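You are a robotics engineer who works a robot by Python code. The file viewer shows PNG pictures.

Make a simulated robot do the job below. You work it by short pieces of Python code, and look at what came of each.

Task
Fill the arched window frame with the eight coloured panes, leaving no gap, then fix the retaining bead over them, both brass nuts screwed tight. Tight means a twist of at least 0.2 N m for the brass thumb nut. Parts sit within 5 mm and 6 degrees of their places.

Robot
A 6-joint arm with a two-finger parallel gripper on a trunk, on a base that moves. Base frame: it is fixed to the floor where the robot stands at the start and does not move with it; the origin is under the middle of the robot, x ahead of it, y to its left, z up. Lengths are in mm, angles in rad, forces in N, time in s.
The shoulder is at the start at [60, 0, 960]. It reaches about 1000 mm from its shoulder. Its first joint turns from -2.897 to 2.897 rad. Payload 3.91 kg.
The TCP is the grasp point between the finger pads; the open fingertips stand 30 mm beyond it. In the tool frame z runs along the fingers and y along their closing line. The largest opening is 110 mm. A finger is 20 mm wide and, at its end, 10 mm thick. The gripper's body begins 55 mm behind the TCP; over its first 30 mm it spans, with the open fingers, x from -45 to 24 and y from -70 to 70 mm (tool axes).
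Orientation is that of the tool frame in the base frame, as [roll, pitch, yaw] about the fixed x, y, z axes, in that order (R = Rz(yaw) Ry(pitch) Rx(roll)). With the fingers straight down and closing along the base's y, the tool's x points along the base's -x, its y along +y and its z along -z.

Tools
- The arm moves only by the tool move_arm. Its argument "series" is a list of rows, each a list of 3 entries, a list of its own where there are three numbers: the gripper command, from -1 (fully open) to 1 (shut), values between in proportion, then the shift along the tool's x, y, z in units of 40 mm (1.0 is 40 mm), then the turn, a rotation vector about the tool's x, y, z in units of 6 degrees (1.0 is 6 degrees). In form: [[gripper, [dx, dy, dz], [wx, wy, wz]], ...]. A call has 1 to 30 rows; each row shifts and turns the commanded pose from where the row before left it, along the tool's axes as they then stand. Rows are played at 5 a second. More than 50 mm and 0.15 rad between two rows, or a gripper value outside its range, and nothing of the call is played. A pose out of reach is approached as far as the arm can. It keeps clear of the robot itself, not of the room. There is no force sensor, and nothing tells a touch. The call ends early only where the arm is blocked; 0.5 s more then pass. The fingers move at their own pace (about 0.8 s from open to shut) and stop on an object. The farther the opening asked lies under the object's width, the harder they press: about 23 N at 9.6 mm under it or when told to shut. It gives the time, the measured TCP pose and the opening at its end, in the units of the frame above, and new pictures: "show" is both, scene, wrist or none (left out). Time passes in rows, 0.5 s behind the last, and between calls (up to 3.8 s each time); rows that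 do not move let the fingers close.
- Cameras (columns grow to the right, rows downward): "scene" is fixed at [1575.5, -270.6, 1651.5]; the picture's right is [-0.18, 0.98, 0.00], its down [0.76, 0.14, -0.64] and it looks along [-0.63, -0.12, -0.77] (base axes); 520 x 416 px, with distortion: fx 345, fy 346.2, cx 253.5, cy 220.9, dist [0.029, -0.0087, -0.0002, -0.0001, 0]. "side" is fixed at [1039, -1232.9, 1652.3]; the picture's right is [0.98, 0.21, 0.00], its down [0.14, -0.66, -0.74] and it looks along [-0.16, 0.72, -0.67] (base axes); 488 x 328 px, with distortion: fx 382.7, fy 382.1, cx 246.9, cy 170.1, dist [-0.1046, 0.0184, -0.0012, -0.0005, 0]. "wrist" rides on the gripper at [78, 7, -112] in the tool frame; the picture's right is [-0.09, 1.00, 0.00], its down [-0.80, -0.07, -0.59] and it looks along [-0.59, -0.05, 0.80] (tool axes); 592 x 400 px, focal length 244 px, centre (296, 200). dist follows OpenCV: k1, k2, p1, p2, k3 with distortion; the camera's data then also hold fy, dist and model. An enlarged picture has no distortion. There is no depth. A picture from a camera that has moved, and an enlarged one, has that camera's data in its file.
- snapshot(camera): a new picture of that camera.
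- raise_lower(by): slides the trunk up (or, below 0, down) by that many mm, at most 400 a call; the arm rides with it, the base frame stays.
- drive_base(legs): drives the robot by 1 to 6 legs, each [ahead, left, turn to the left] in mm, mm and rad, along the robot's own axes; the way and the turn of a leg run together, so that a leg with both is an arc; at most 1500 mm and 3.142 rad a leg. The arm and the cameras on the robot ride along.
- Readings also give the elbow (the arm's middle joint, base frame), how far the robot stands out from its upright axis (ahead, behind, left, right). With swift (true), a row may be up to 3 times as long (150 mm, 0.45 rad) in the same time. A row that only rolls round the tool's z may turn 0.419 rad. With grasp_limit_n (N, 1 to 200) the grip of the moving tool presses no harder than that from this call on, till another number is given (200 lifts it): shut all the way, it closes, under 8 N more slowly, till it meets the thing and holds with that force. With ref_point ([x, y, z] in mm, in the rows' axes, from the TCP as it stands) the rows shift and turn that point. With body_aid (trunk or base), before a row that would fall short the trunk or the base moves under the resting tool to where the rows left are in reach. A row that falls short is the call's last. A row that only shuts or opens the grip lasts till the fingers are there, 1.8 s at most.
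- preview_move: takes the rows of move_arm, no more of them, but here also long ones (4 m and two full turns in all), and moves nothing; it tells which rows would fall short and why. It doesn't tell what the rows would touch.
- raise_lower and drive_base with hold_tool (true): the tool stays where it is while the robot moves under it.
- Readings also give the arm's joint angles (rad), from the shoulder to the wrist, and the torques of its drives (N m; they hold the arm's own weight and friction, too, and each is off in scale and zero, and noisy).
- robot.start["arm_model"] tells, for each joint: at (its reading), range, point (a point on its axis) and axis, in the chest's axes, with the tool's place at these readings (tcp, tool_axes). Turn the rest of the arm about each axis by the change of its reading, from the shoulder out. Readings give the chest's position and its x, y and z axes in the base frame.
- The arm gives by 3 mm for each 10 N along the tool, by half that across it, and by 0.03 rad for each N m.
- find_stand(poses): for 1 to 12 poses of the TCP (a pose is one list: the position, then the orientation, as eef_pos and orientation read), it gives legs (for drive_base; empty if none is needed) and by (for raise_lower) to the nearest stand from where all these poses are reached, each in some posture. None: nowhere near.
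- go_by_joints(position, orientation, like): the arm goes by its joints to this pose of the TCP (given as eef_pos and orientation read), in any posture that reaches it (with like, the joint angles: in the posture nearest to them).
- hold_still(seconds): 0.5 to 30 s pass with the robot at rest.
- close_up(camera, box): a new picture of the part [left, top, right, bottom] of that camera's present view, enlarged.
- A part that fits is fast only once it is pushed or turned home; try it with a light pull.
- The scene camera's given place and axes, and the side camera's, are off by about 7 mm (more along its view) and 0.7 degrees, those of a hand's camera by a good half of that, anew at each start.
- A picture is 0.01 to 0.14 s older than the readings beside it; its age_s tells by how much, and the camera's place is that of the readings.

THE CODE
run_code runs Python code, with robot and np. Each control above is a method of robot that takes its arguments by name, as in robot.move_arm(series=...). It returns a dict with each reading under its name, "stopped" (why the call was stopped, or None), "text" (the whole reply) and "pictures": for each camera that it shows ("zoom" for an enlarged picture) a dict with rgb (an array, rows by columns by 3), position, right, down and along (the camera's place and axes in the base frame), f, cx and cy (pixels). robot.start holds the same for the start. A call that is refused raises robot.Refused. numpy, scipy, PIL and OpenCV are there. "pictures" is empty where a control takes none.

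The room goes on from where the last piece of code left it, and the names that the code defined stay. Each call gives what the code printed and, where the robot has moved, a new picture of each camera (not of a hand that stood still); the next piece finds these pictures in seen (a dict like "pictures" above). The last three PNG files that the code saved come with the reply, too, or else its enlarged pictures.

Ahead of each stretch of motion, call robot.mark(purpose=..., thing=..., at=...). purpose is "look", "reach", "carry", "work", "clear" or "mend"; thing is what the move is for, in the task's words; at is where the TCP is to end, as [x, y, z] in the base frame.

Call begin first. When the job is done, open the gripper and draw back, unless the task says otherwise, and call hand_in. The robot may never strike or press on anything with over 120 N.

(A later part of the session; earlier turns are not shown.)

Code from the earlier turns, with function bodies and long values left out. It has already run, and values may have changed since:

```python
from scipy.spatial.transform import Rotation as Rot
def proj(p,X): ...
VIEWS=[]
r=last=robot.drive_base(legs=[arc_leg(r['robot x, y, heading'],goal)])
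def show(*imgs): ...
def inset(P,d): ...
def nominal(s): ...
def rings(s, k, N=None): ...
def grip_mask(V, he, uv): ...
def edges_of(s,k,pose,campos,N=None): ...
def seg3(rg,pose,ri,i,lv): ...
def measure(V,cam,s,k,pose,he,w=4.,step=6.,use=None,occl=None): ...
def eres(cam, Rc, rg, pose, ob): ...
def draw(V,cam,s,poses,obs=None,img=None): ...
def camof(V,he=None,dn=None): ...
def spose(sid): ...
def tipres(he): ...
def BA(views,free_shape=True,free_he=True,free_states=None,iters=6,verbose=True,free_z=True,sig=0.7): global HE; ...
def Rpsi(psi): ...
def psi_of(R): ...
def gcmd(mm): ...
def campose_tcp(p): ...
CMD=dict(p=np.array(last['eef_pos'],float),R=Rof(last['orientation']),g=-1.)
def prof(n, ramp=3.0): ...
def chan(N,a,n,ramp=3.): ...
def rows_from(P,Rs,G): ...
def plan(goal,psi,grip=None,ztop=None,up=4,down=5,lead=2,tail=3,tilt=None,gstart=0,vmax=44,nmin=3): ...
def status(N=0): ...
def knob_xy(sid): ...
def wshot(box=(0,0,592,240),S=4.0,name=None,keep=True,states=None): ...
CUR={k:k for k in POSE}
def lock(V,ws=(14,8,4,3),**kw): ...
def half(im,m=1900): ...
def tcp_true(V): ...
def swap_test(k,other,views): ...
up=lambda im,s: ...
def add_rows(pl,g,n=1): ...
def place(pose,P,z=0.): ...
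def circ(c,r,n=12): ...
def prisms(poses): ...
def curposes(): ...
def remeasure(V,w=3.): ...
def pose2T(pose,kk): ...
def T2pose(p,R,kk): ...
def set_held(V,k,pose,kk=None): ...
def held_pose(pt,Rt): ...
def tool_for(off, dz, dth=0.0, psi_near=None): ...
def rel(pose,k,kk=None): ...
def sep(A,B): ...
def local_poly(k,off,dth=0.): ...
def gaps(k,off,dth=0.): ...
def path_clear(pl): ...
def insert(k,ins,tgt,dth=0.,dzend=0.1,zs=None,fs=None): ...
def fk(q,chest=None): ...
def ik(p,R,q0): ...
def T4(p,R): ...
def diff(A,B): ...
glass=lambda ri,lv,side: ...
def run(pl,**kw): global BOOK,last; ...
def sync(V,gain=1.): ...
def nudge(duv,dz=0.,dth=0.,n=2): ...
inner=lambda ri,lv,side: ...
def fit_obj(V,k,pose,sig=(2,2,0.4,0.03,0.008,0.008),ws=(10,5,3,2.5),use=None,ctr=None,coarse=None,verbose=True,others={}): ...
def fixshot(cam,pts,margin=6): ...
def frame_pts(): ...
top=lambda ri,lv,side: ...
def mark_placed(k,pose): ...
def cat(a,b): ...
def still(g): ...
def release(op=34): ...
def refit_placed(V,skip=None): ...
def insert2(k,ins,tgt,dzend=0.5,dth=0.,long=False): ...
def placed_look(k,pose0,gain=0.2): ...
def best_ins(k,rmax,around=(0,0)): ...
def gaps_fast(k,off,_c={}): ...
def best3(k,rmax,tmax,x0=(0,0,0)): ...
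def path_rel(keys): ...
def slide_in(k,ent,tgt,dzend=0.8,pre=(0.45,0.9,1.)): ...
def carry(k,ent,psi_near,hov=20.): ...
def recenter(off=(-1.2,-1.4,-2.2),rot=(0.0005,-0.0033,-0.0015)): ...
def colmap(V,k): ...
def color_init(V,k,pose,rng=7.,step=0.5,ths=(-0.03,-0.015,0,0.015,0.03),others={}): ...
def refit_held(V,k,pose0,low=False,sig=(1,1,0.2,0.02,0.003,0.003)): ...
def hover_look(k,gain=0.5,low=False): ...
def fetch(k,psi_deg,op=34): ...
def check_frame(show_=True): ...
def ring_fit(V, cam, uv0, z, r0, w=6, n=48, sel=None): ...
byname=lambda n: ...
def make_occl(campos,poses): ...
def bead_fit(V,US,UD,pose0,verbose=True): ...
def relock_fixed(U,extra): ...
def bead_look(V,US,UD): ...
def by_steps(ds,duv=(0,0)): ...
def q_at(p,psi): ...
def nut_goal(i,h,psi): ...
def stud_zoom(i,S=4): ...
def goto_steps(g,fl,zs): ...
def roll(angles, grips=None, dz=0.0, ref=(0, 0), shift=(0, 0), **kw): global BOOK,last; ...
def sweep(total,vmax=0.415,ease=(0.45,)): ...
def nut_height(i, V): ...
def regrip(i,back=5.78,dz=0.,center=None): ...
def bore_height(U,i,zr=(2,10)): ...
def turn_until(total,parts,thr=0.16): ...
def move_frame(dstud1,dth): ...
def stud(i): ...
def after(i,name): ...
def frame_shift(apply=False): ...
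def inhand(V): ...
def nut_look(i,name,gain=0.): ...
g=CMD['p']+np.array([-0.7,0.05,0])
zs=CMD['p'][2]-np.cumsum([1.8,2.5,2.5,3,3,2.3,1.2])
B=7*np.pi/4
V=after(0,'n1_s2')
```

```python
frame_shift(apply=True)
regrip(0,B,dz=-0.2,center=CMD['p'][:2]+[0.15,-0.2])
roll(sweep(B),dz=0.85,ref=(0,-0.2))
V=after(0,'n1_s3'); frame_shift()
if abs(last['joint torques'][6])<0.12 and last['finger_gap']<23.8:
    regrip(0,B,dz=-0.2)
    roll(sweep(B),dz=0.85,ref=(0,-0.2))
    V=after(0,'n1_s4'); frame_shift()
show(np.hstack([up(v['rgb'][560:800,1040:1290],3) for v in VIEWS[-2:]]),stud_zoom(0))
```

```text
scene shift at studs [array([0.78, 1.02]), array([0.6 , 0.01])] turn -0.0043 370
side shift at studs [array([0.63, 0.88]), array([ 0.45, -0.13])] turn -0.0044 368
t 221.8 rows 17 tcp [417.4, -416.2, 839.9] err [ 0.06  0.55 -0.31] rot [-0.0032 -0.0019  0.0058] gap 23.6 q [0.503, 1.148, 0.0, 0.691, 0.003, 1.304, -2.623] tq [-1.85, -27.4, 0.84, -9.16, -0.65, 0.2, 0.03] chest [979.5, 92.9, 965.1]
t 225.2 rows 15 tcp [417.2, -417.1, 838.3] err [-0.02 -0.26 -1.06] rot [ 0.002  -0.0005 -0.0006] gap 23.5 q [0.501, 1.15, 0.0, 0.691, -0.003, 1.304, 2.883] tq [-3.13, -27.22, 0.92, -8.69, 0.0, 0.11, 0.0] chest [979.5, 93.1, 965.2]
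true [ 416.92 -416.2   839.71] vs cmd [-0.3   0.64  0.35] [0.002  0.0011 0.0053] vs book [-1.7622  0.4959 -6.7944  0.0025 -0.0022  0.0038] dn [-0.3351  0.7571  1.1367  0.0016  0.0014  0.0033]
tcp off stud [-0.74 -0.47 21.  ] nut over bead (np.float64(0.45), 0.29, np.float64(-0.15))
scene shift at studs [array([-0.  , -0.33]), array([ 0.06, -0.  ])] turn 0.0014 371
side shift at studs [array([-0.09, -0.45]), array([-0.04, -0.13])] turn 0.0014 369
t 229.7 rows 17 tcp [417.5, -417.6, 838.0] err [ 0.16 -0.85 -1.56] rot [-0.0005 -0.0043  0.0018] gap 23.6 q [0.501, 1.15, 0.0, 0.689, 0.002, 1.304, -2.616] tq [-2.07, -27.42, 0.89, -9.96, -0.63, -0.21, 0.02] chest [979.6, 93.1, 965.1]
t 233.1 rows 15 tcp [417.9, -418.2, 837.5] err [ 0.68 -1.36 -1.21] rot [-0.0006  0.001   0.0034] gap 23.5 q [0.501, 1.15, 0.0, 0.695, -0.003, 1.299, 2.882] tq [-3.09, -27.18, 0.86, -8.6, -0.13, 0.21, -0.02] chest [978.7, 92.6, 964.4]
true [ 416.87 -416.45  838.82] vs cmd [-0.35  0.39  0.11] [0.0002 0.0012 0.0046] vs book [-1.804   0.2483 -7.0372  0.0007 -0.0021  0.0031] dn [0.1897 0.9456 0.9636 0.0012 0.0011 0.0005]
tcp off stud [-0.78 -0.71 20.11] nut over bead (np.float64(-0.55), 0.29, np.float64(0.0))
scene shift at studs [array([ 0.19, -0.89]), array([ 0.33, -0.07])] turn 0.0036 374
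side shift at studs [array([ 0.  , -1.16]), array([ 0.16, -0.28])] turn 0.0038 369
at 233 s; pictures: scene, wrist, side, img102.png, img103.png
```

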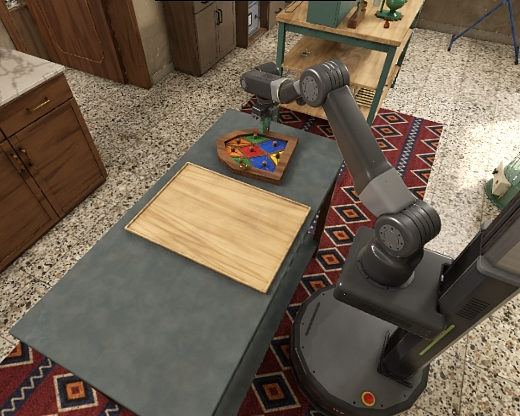

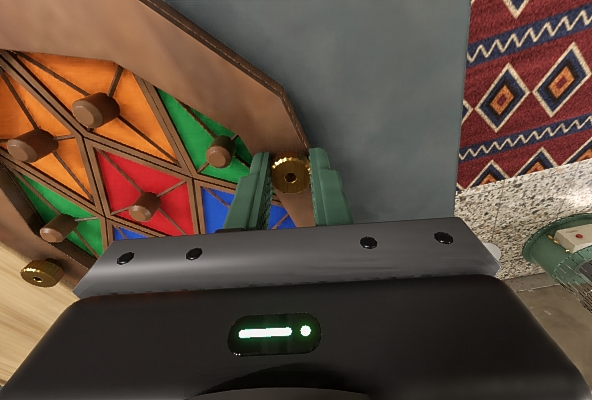

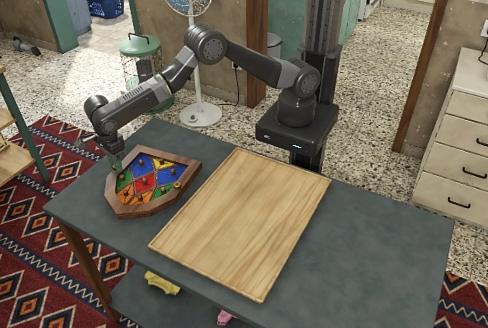

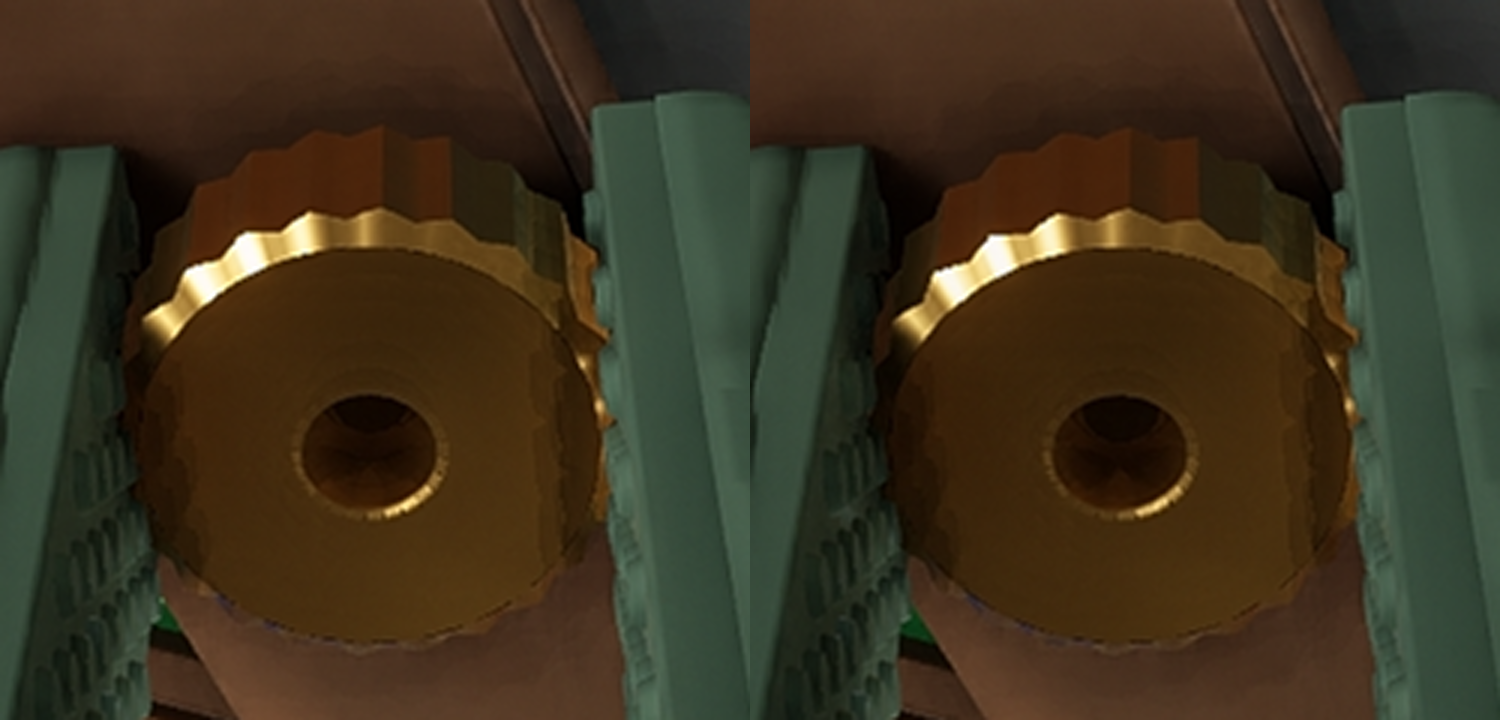

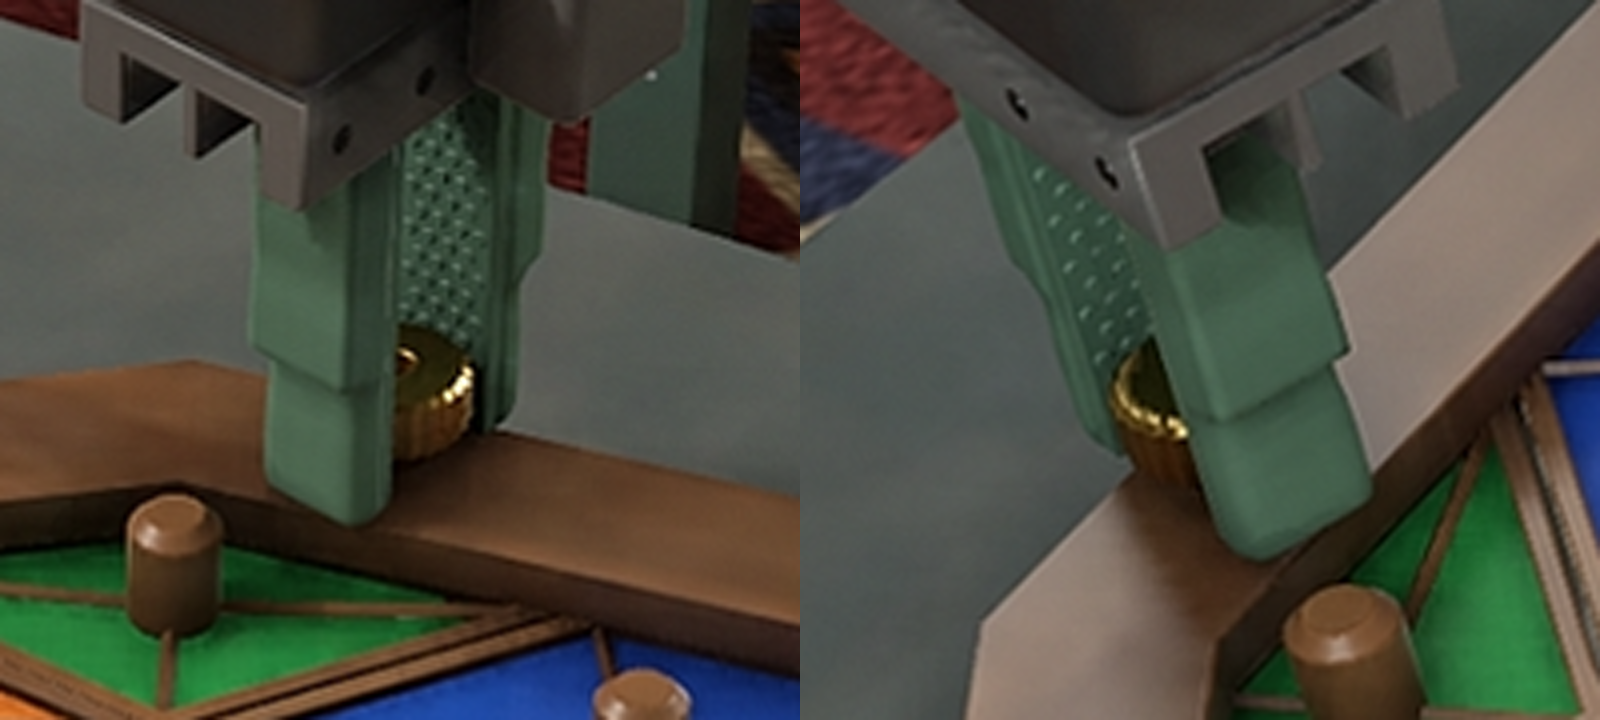

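```python
frame_shift(apply=True)
regrip(0,B,dz=-0.9)
V=after(0,'n1_rg5')
roll(sweep(2.4),dz=0.35,ref=(0,-0.2))
V=after(0,'n1_s5a'); frame_shift()
show(np.hstack([up(v['rgb'][560:800,1040:1290],3) for v in VIEWS[-2:]]))
```

```text
scene shift at studs [array([ 0.18, -0.89]), array([ 0.33, -0.07])] turn 0.0036 374
side shift at studs [array([ 0.  , -1.16]), array([ 0.16, -0.28])] turn 0.0038 369
t 237.6 rows 17 tcp [417.3, -417.1, 838.7] err [-0.04 -0.35 -0.91] rot [-0.0011  0.0018  0.0058] gap 23.6 q [0.501, 1.15, 0.0, 0.693, -0.002, 1.302, -2.62] tq [-0.8, -27.27, 0.75, -9.5, -0.71, -0.02, 0.01] chest [979.0, 92.7, 964.3]
true [ 417.79 -416.86  838.63] vs cmd [ 0.45 -0.11 -0.98] [-0.0005 -0.0029  0.0062] vs book [-1.0086 -0.2525 -8.1247  0.     -0.0062  0.0047] dn [-0.0643  0.6368  1.6188  0.0017 -0.0024 -0.0011]
tcp off stud [ 0.05 -0.1  19.92] nut over bead (np.float64(-0.5), 0.25, np.float64(-0.6))
t 239.4 rows 7 tcp [416.8, -418.6, 837.7] err [-0.76 -1.55 -1.56] rot [ 0.0039  0.0006 -0.0014] gap 23.5 q [0.499, 1.152, 0.0, 0.689, -0.005, 1.306, -0.211] tq [-1.92, -26.51, 0.93, -8.04, -0.21, 0.67, -0.02] chest [978.7, 92.6, 964.4]
true [ 418.09 -417.93  838.01] vs cmd [ 0.53 -0.88 -1.25] [ 0.0051 -0.0005  0.0019] vs book [-0.9314 -1.0269 -8.3926  0.0056 -0.0038  0.0004] dn [-0.3005  0.4323  0.3444  0.0021 -0.0003  0.0006]
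tcp off stud [ 0.34 -1.17 19.3 ] nut over bead (np.float64(0.55), 0.3, np.float64(0.3))
scene shift at studs [array([0.08, 0.03]), array([0.1 , 0.14])] turn 0.0005 369
side shift at studs [array([-0.1 , -0.24]), array([-0.07, -0.06])] turn 0.0008 370
at 240 s; pictures: scene, wrist, side, img104.png
```

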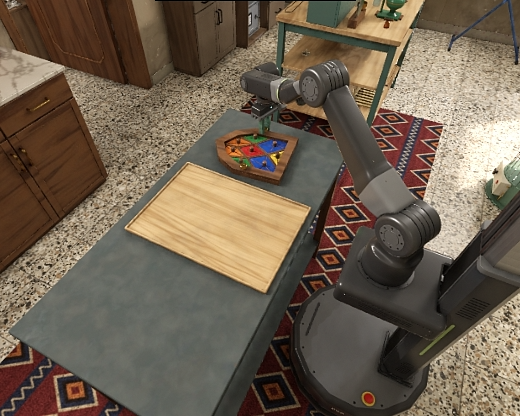

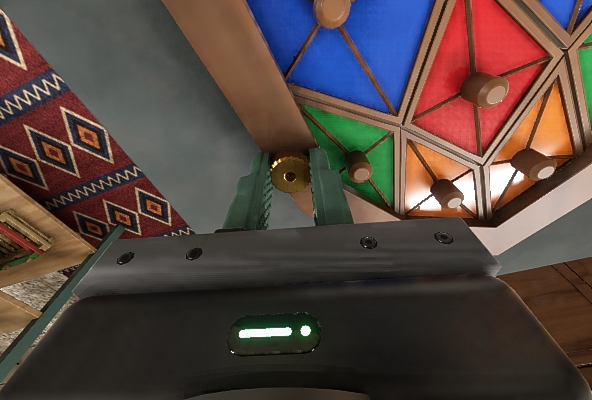

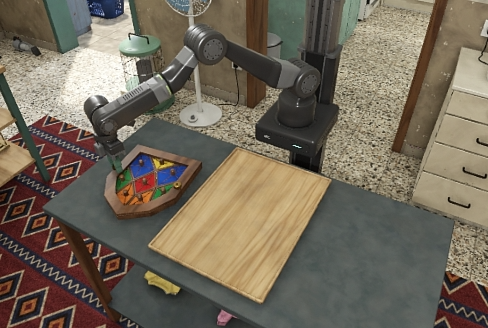

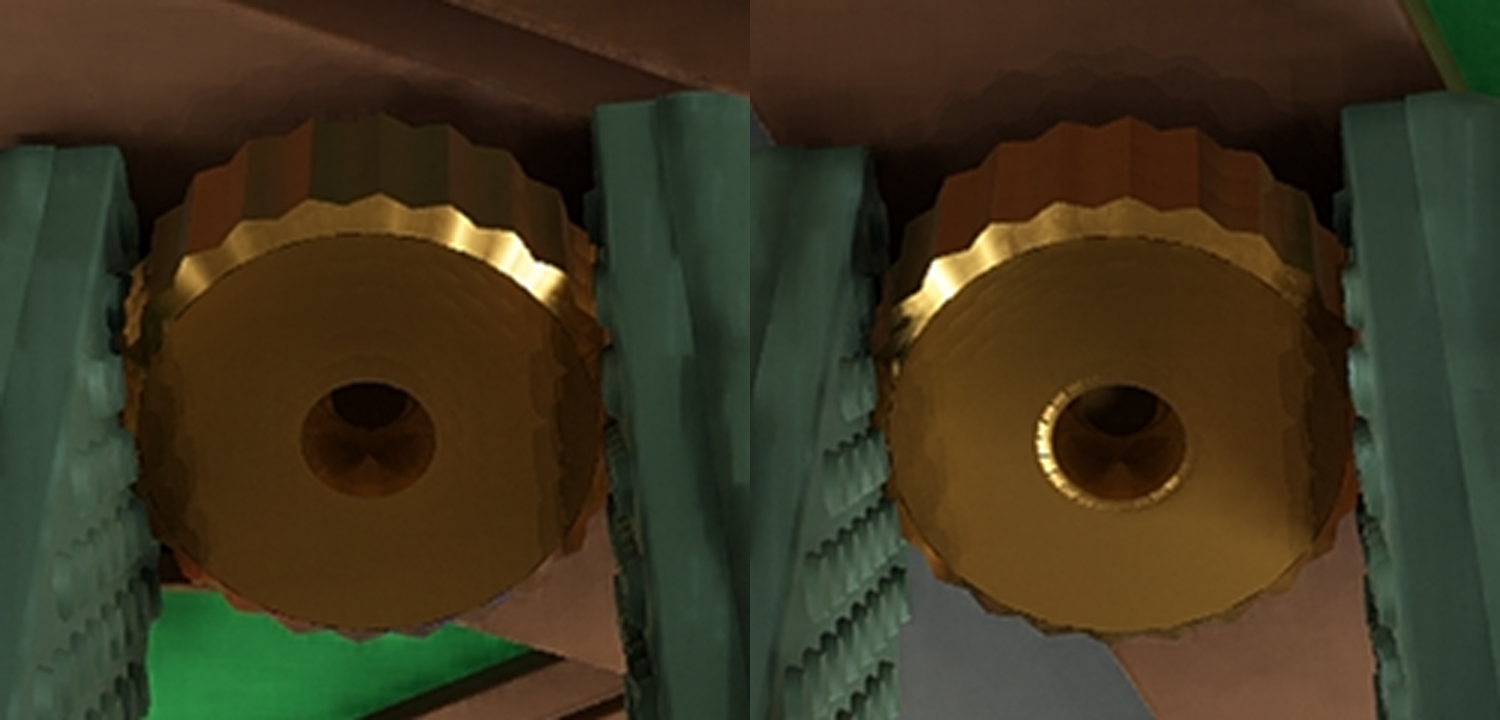

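```python
for k in range(3):
    roll([0.2,0.4,0.2],dz=0.08,ref=(0,-0.2))
    if abs(last['joint torques'][6]+0.026)>0.1 or last['finger_gap']>23.75: break
V=after(0,'n1_s5b'); frame_shift()
show(np.hstack([up(v['rgb'][560:800,1040:1290],3) for v in VIEWS[-2:]]))
```

```text
t 240.7 rows 3 tcp [416.8, -418.5, 837.7] err [-0.63 -1.36 -1.48] rot [ 0.0049 -0.0011 -0.0034] gap 23.5 q [0.501, 1.152, 0.0, 0.688, -0.003, 1.307, 0.59] tq [-3.29, -28.24, 0.79, -8.91, -0.13, 0.32, 0.1] chest [978.7, 92.8, 964.3]
true [ 417.65 -417.74  838.21] vs cmd [ 0.22 -0.6  -0.97] [ 0.0022 -0.0031  0.0003] vs book [-1.2418 -0.7472 -8.1179  0.0027 -0.0064 -0.0012] dn [ 0.985  -0.4279  0.3622  0.0005 -0.0012  0.0012]
tcp off stud [-0.09 -0.98 19.5 ] nut over bead (np.float64(-0.25), 0.28, np.float64(0.6))
scene shift at studs [array([0.1 , 0.02]), array([0.12, 0.13])] turn 0.0005 367
side shift at studs [array([-0.09, -0.24]), array([-0.06, -0.05])] turn 0.0008 368
at 241 s; pictures: scene, wrist, side, img105.png
```

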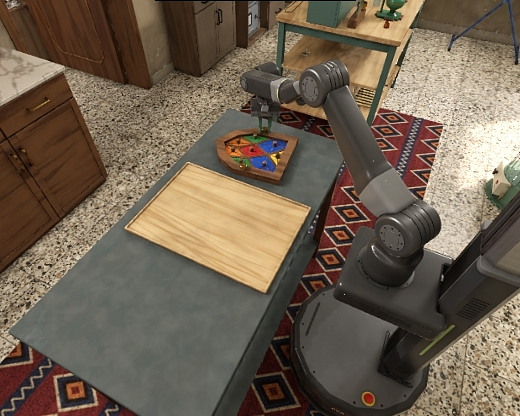

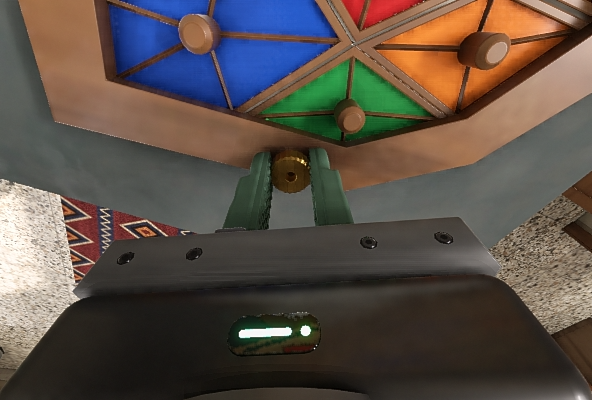

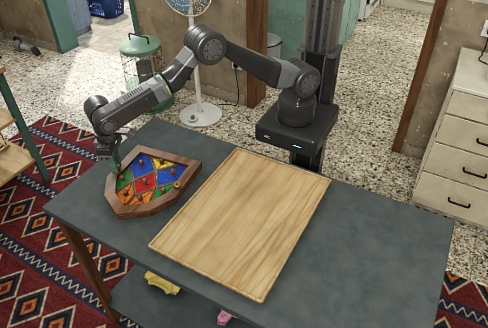

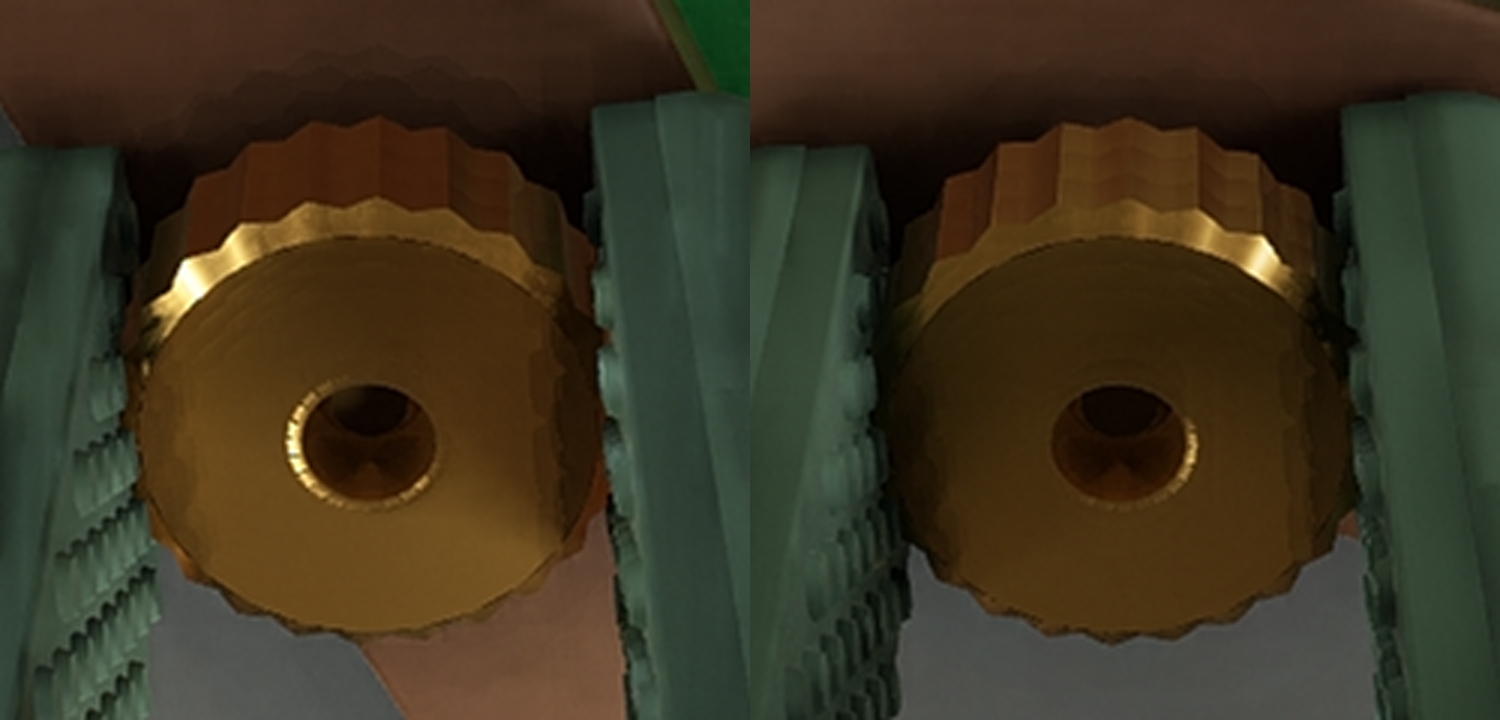

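```python
roll([0.15,0.2,0.2,0.15],dz=0.05,ref=(0,-0.2))
V=after(0,'n1_s5c'); frame_shift()
show(np.hstack([up(v['rgb'][560:800,1040:1290],3) for v in VIEWS[-2:]]))
```

```text
t 241.8 rows 4 tcp [416.8, -418.4, 837.7] err [-0.5  -1.28 -1.43] rot [ 0.0026 -0.0048  0.0046] gap 23.5 q [0.501, 1.154, 0.0, 0.686, -0.002, 1.309, 1.281] tq [-2.27, -28.0, 0.81, -9.76, -0.31, -0.3, 0.17] chest [979.0, 92.9, 964.3]
true [ 417.57 -417.4   838.49] vs cmd [ 0.27 -0.28 -0.64] [ 0.0006 -0.0038  0.0073] vs book [-1.1898 -0.4246 -7.7856  0.0011 -0.0071  0.0058] dn [-0.0659  2.0512  0.4121 -0.0012 -0.0007  0.0015]
tcp off stud [-0.18 -0.64 19.78] nut over bead (np.float64(-1.0), 0.3, np.float64(0.15))
scene shift at studs [array([0.1 , 0.02]), array([0.12, 0.13])] turn 0.0005 372
side shift at studs [array([-0.06, -0.27]), array([-0.02, -0.03])] turn 0.001 372
at 242 s; pictures: scene, wrist, side, img106.png
```

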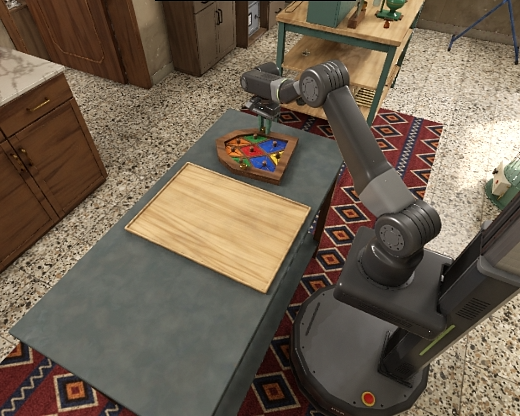

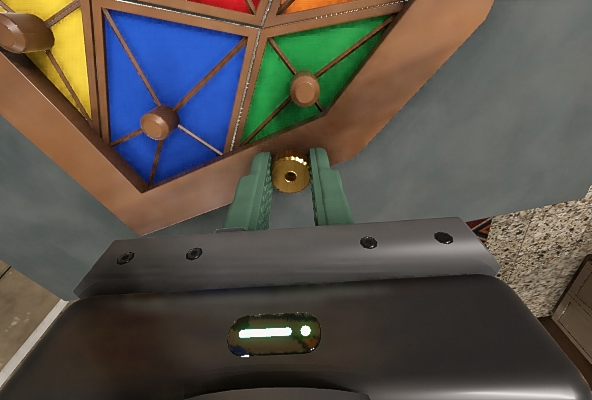

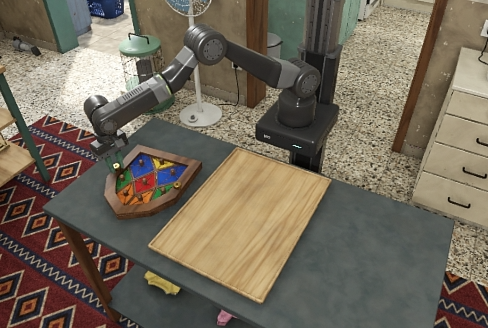

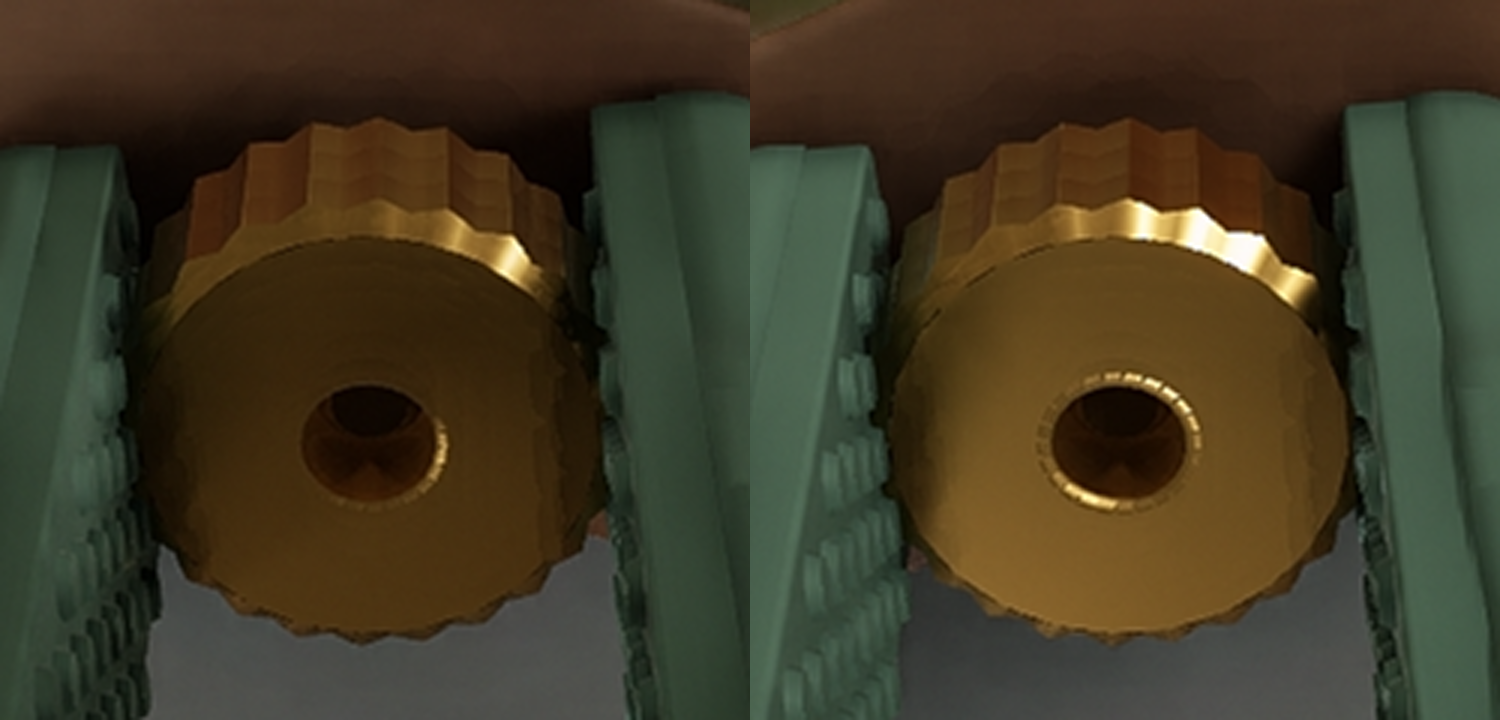

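```python
roll([0.2,0.2],ref=(0,-0.2))
V=after(0,'n1_s5d'); frame_shift()
show(np.hstack([up(v['rgb'][560:800,1040:1290],3) for v in VIEWS[-2:]]))
```

```text
t 242.5 rows 2 tcp [416.9, -418.4, 837.6] err [-0.34 -1.33 -1.53] rot [ 0.0008 -0.0027  0.0056] gap 23.6 q [0.501, 1.154, 0.0, 0.686, 0.0, 1.309, 1.681] tq [-2.13, -27.1, 0.76, -8.91, -0.19, -0.44, 0.22] chest [979.2, 93.1, 964.4]
true [ 417.45 -417.2   838.27] vs cmd [ 0.21 -0.13 -0.86] [-0.0002 -0.005   0.0058] vs book [-1.246  -0.2761 -8.0022  0.0003 -0.0083  0.0043] dn [ 0.0523  0.1477 -0.8976 -0.0031  0.0009 -0.001 ]
tcp off stud [-0.3  -0.44 19.56] nut over bead (np.float64(-1.0), 0.3, np.float64(0.0))
scene shift at studs [array([0.09, 0.02]), array([0.11, 0.13])] turn 0.0005 372
side shift at studs [array([-0.06, -0.27]), array([-0.02, -0.03])] turn 0.0011 369
at 242 s; pictures: scene, wrist, side, img107.png
```

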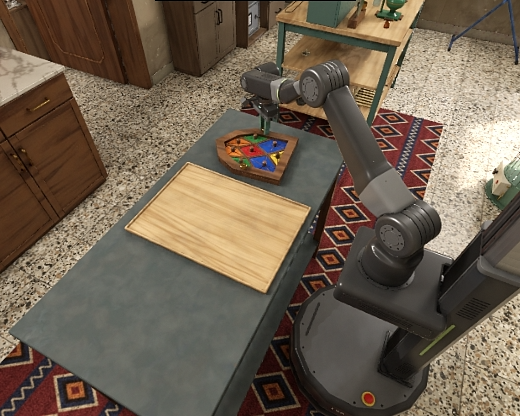

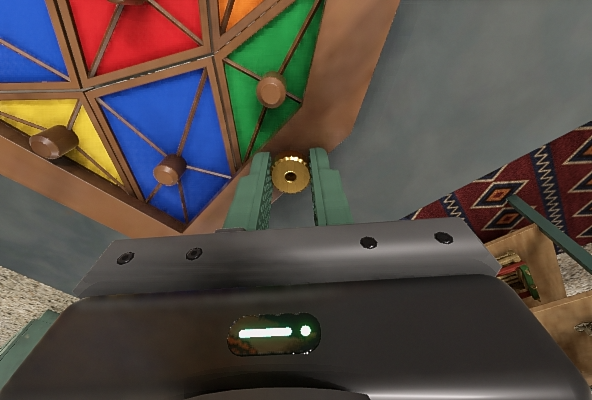

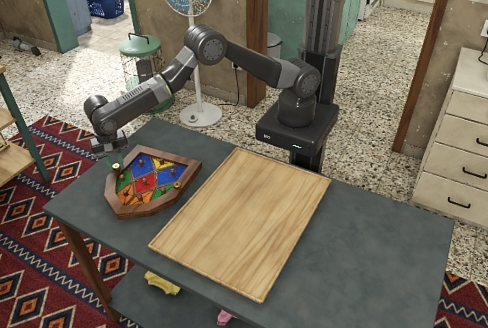

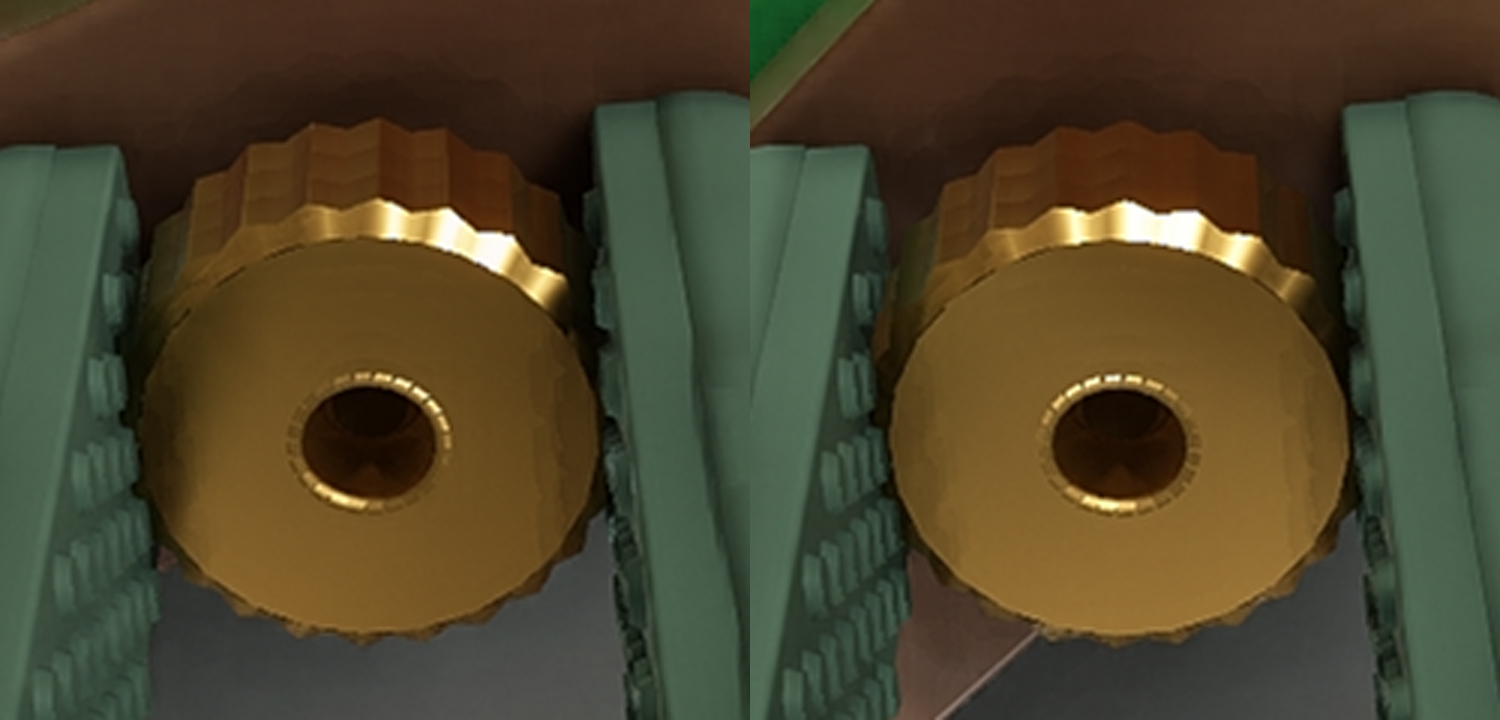

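```python
roll([0.2,0.2],ref=(0,-0.2))
V=after(0,'n1_s5e'); frame_shift()
show(np.hstack([up(v['rgb'][560:800,1040:1290],3) for v in VIEWS[-2:]]))
```

```text
t 243.2 rows 2 tcp [417.0, -418.6, 837.6] err [-0.2  -1.6  -1.53] rot [-0.0001  0.0004  0.0066] gap 23.6 q [0.501, 1.152, 0.0, 0.691, -0.002, 1.302, 2.079] tq [-3.04, -27.26, 0.84, -8.22, -0.04, 0.07, 0.21] chest [978.8, 92.8, 964.3]
true [ 417.48 -417.31  838.44] vs cmd [ 0.28 -0.31 -0.69] [-0.0015 -0.0017  0.0104] vs book [-1.1745 -0.4602 -7.8362 -0.001  -0.005   0.0089] dn [ 1.8408  0.9594  0.174  -0.0022 -0.0014  0.0009]
tcp off stud [-0.26 -0.55 19.73] nut over bead (np.float64(-0.8), 0.3, np.float64(-0.15))
scene shift at studs [array([0.1 , 0.03]), array([0.11, 0.13])] turn 0.0004 372
side shift at studs [array([-0.05, -0.27]), array([-0.01, -0.01])] turn 0.0011 369
at 243 s; pictures: scene, wrist, side, img108.png
```

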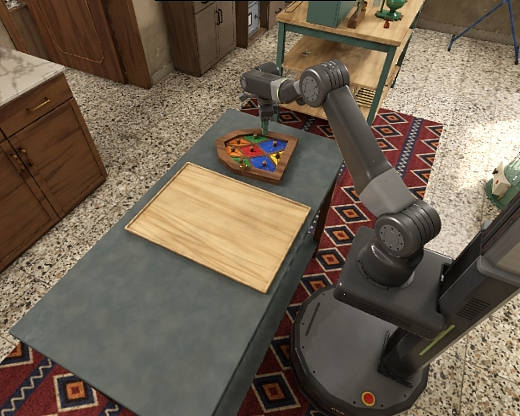

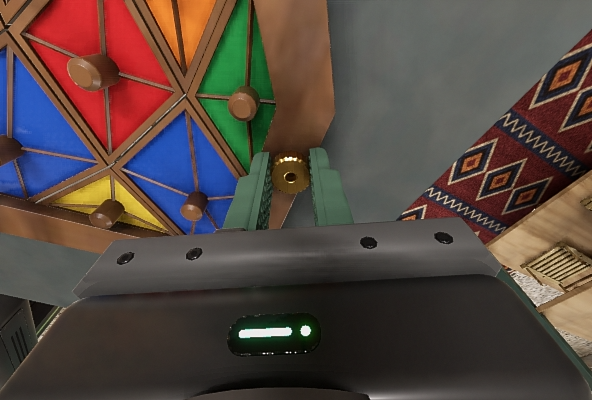

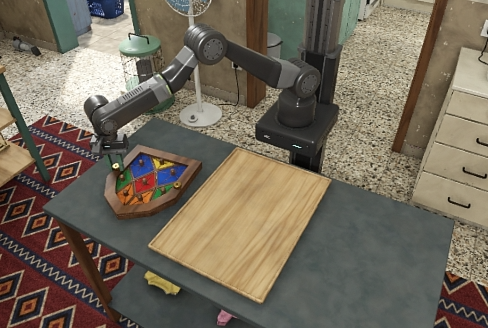

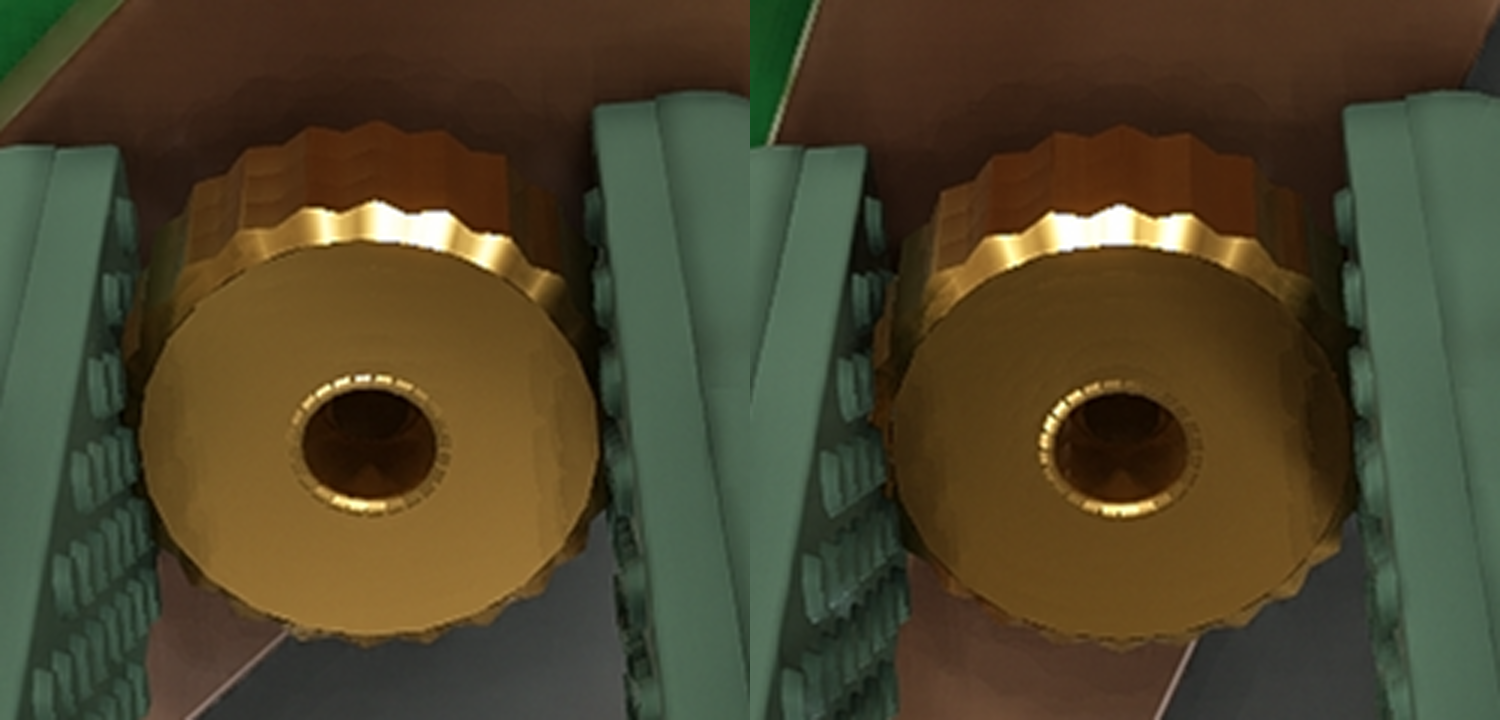

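```python
roll([0.25,0.35,0.19],ref=(0,-0.2))
V=after(0,'n1_s5f'); frame_shift()
show(np.hstack([up(v['rgb'][560:800,1040:1290],3) for v in VIEWS[-2:]]))
```

```text
t 244.3 rows 3 tcp [416.6, -419.0, 837.6] err [-0.62 -2.16 -1.53] rot [-0.0017 -0.0009  0.0026] gap 24.7 q [0.501, 1.152, 0.0, 0.689, 0.0, 1.302, 2.873] tq [-3.39, -26.98, 0.92, -8.18, 0.03, 0.23, 0.17] chest [978.8, 92.8, 964.4]
true [ 416.72 -417.85  838.67] vs cmd [-0.5  -1.   -0.46] [-0.0019 -0.0011  0.0064] vs book [-1.9545 -1.1502 -7.605  -0.0013 -0.0044  0.0049] dn [ 0.4923  0.4457  0.4395 -0.0002  0.0019  0.0016]
tcp off stud [-1.02 -1.09 19.96] nut over bead (np.float64(-1.15), 0.3, np.float64(-0.15))
scene shift at studs [array([0.11, 0.03]), array([0.13, 0.12])] turn 0.0004 370
side shift at studs [array([-0.09, -0.27]), array([-0.05, -0.07])] turn 0.0009 368
at 244 s; pictures: scene, wrist, side, img109.png
```

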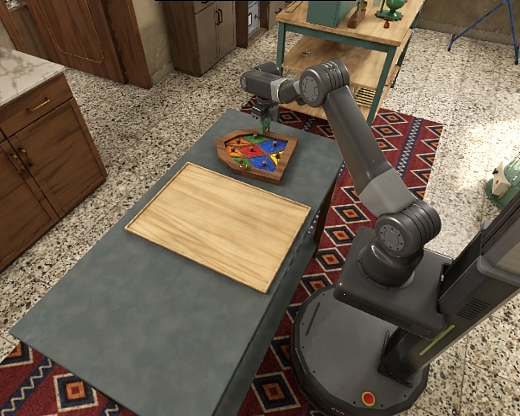

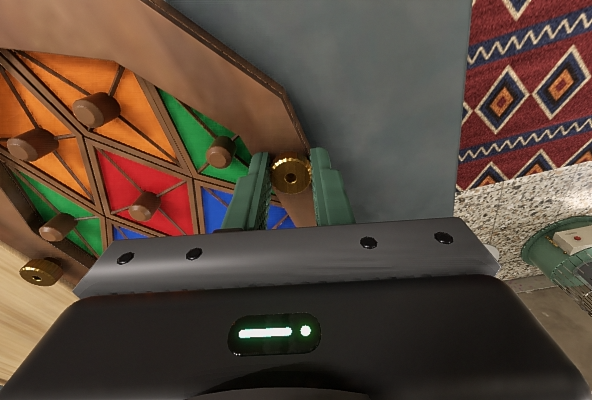

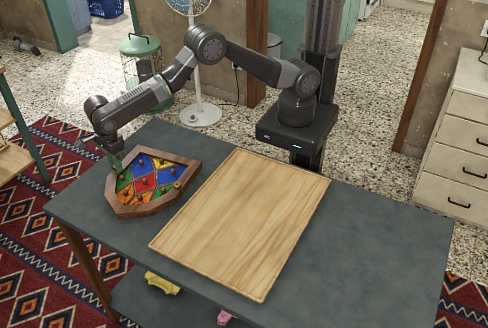

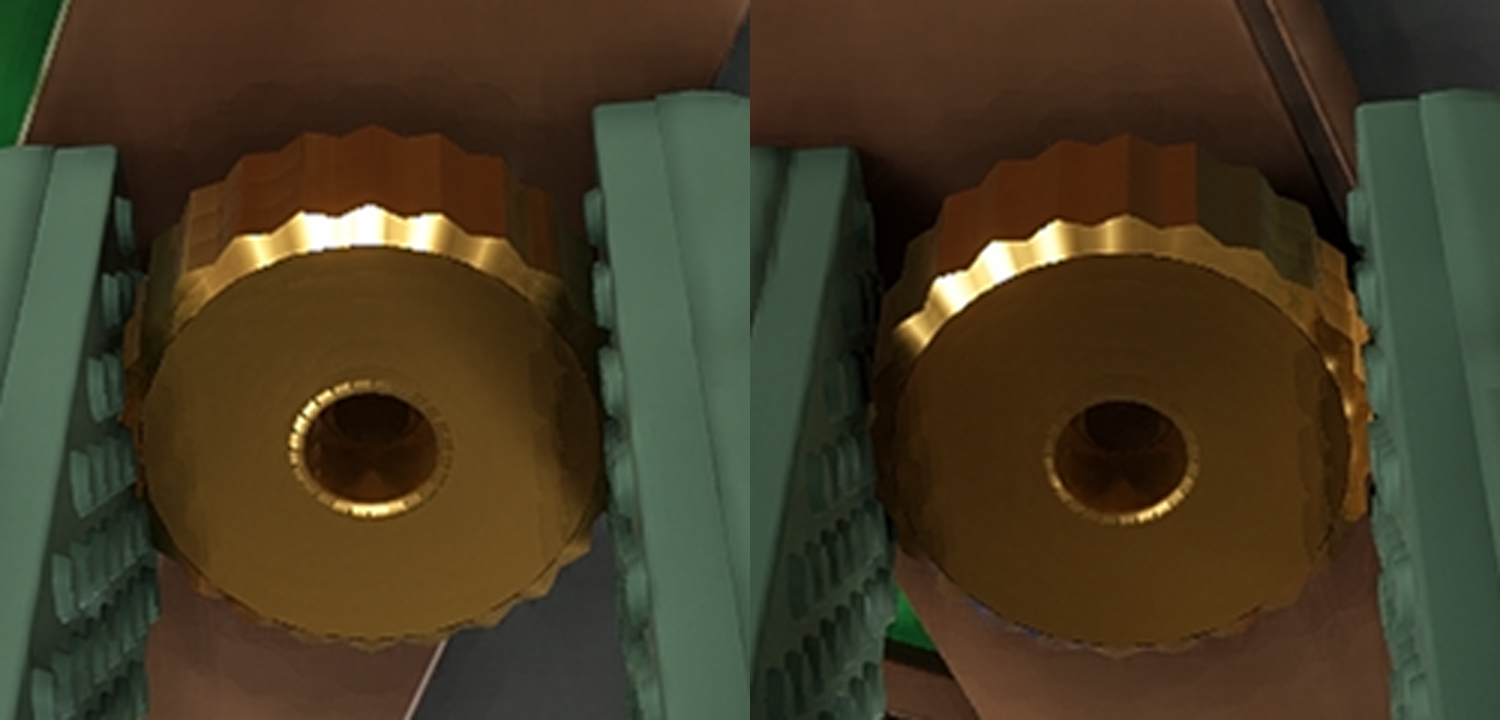

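```python
g=np.array([520.,-300.,990.])
robot.mark(purpose='clear',thing='second brass thumb nut',at=[float(x) for x in g])
run(still(gcmd(38)))
p0=CMD['p'].copy(); N=10
sz=np.array([0.04,0.15,0.31,0.48,0.64,0.78,0.88,0.95,0.99,1.]); sx=np.array([0,0,0.03,0.14,0.32,0.53,0.73,0.89,0.98,1.])
pl=dict(P=np.c_[p0[:2]+sx[:,None]*(g[:2]-p0[:2]),p0[2]+sz*(g[2]-p0[2])],A=CMD['psi']+0.5*sx,G=np.r_[[gcmd(38)]*3,[-1.]*7])
pl['Rs']=[Rot.from_rotvec([0,0,0.5*s]).as_matrix()@CMD['R'] for s in sx]
print(np.linalg.norm(np.diff(np.vstack([p0,pl['P']]),axis=0),axis=1).round(1))
run(pl)
US,UD=frame_shift()
print(spose('F'),spose(CUR['F']))
def crop(U):
    uv=proj(camof(U),frame_pts()); a=np.maximum(uv.min(0)-20,0).astype(int); b=(uv.max(0)+20).astype(int); im=U['rgb'][a[1]:b[1],a[0]:b[0]]; return up(im,max(1,int(1500/im.shape[1])))
show(crop(US),crop(UD),np.vstack([stud_zoom(0),stud_zoom(1)]))
```

```text
t 245.2 rows 1 tcp [418.7, -418.6, 837.7] err [ 1.48 -1.76 -1.43] rot [-0.0025 -0.0004  0.0016] gap 38.0 q [0.501, 1.15, 0.0, 0.695, 0.002, 1.299, 2.875] tq [0.23, -27.0, 0.87, -8.61, -0.88, 0.03, -0.09] chest [979.2, 92.6, 964.3]
[ 6.  16.6 24.6 30.8 37.  38.9 34.6 27.  15.3  3.5]
t 247.4 rows 10 tcp [520.7, -300.7, 988.9] err [ 0.7 -0.7 -1.1] rot [-0.0011 -0.0046  0.0006] gap 110.2 q [0.518, 0.651, 0.0, 1.194, 0.002, 1.3, 2.356] tq [-0.15, -19.09, 0.9, -9.27, -0.77, 0.07, -0.05] chest [979.9, 93.5, 964.9]
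scene shift at studs [array([0.04, 0.07]), array([0.05, 0.14])] turn 0.0003 375
side shift at studs [array([-0.13, -0.19]), array([-0.11, -0.08])] turn 0.0005 375
[ 549.66387024 -325.12337438  795.61148397    2.97376896] [ 552.63470552 -326.17594098  795.61148397    2.9651881 ]
at 247 s; pictures: scene, wrist, side, img110.png, img111.png, img112.png
```

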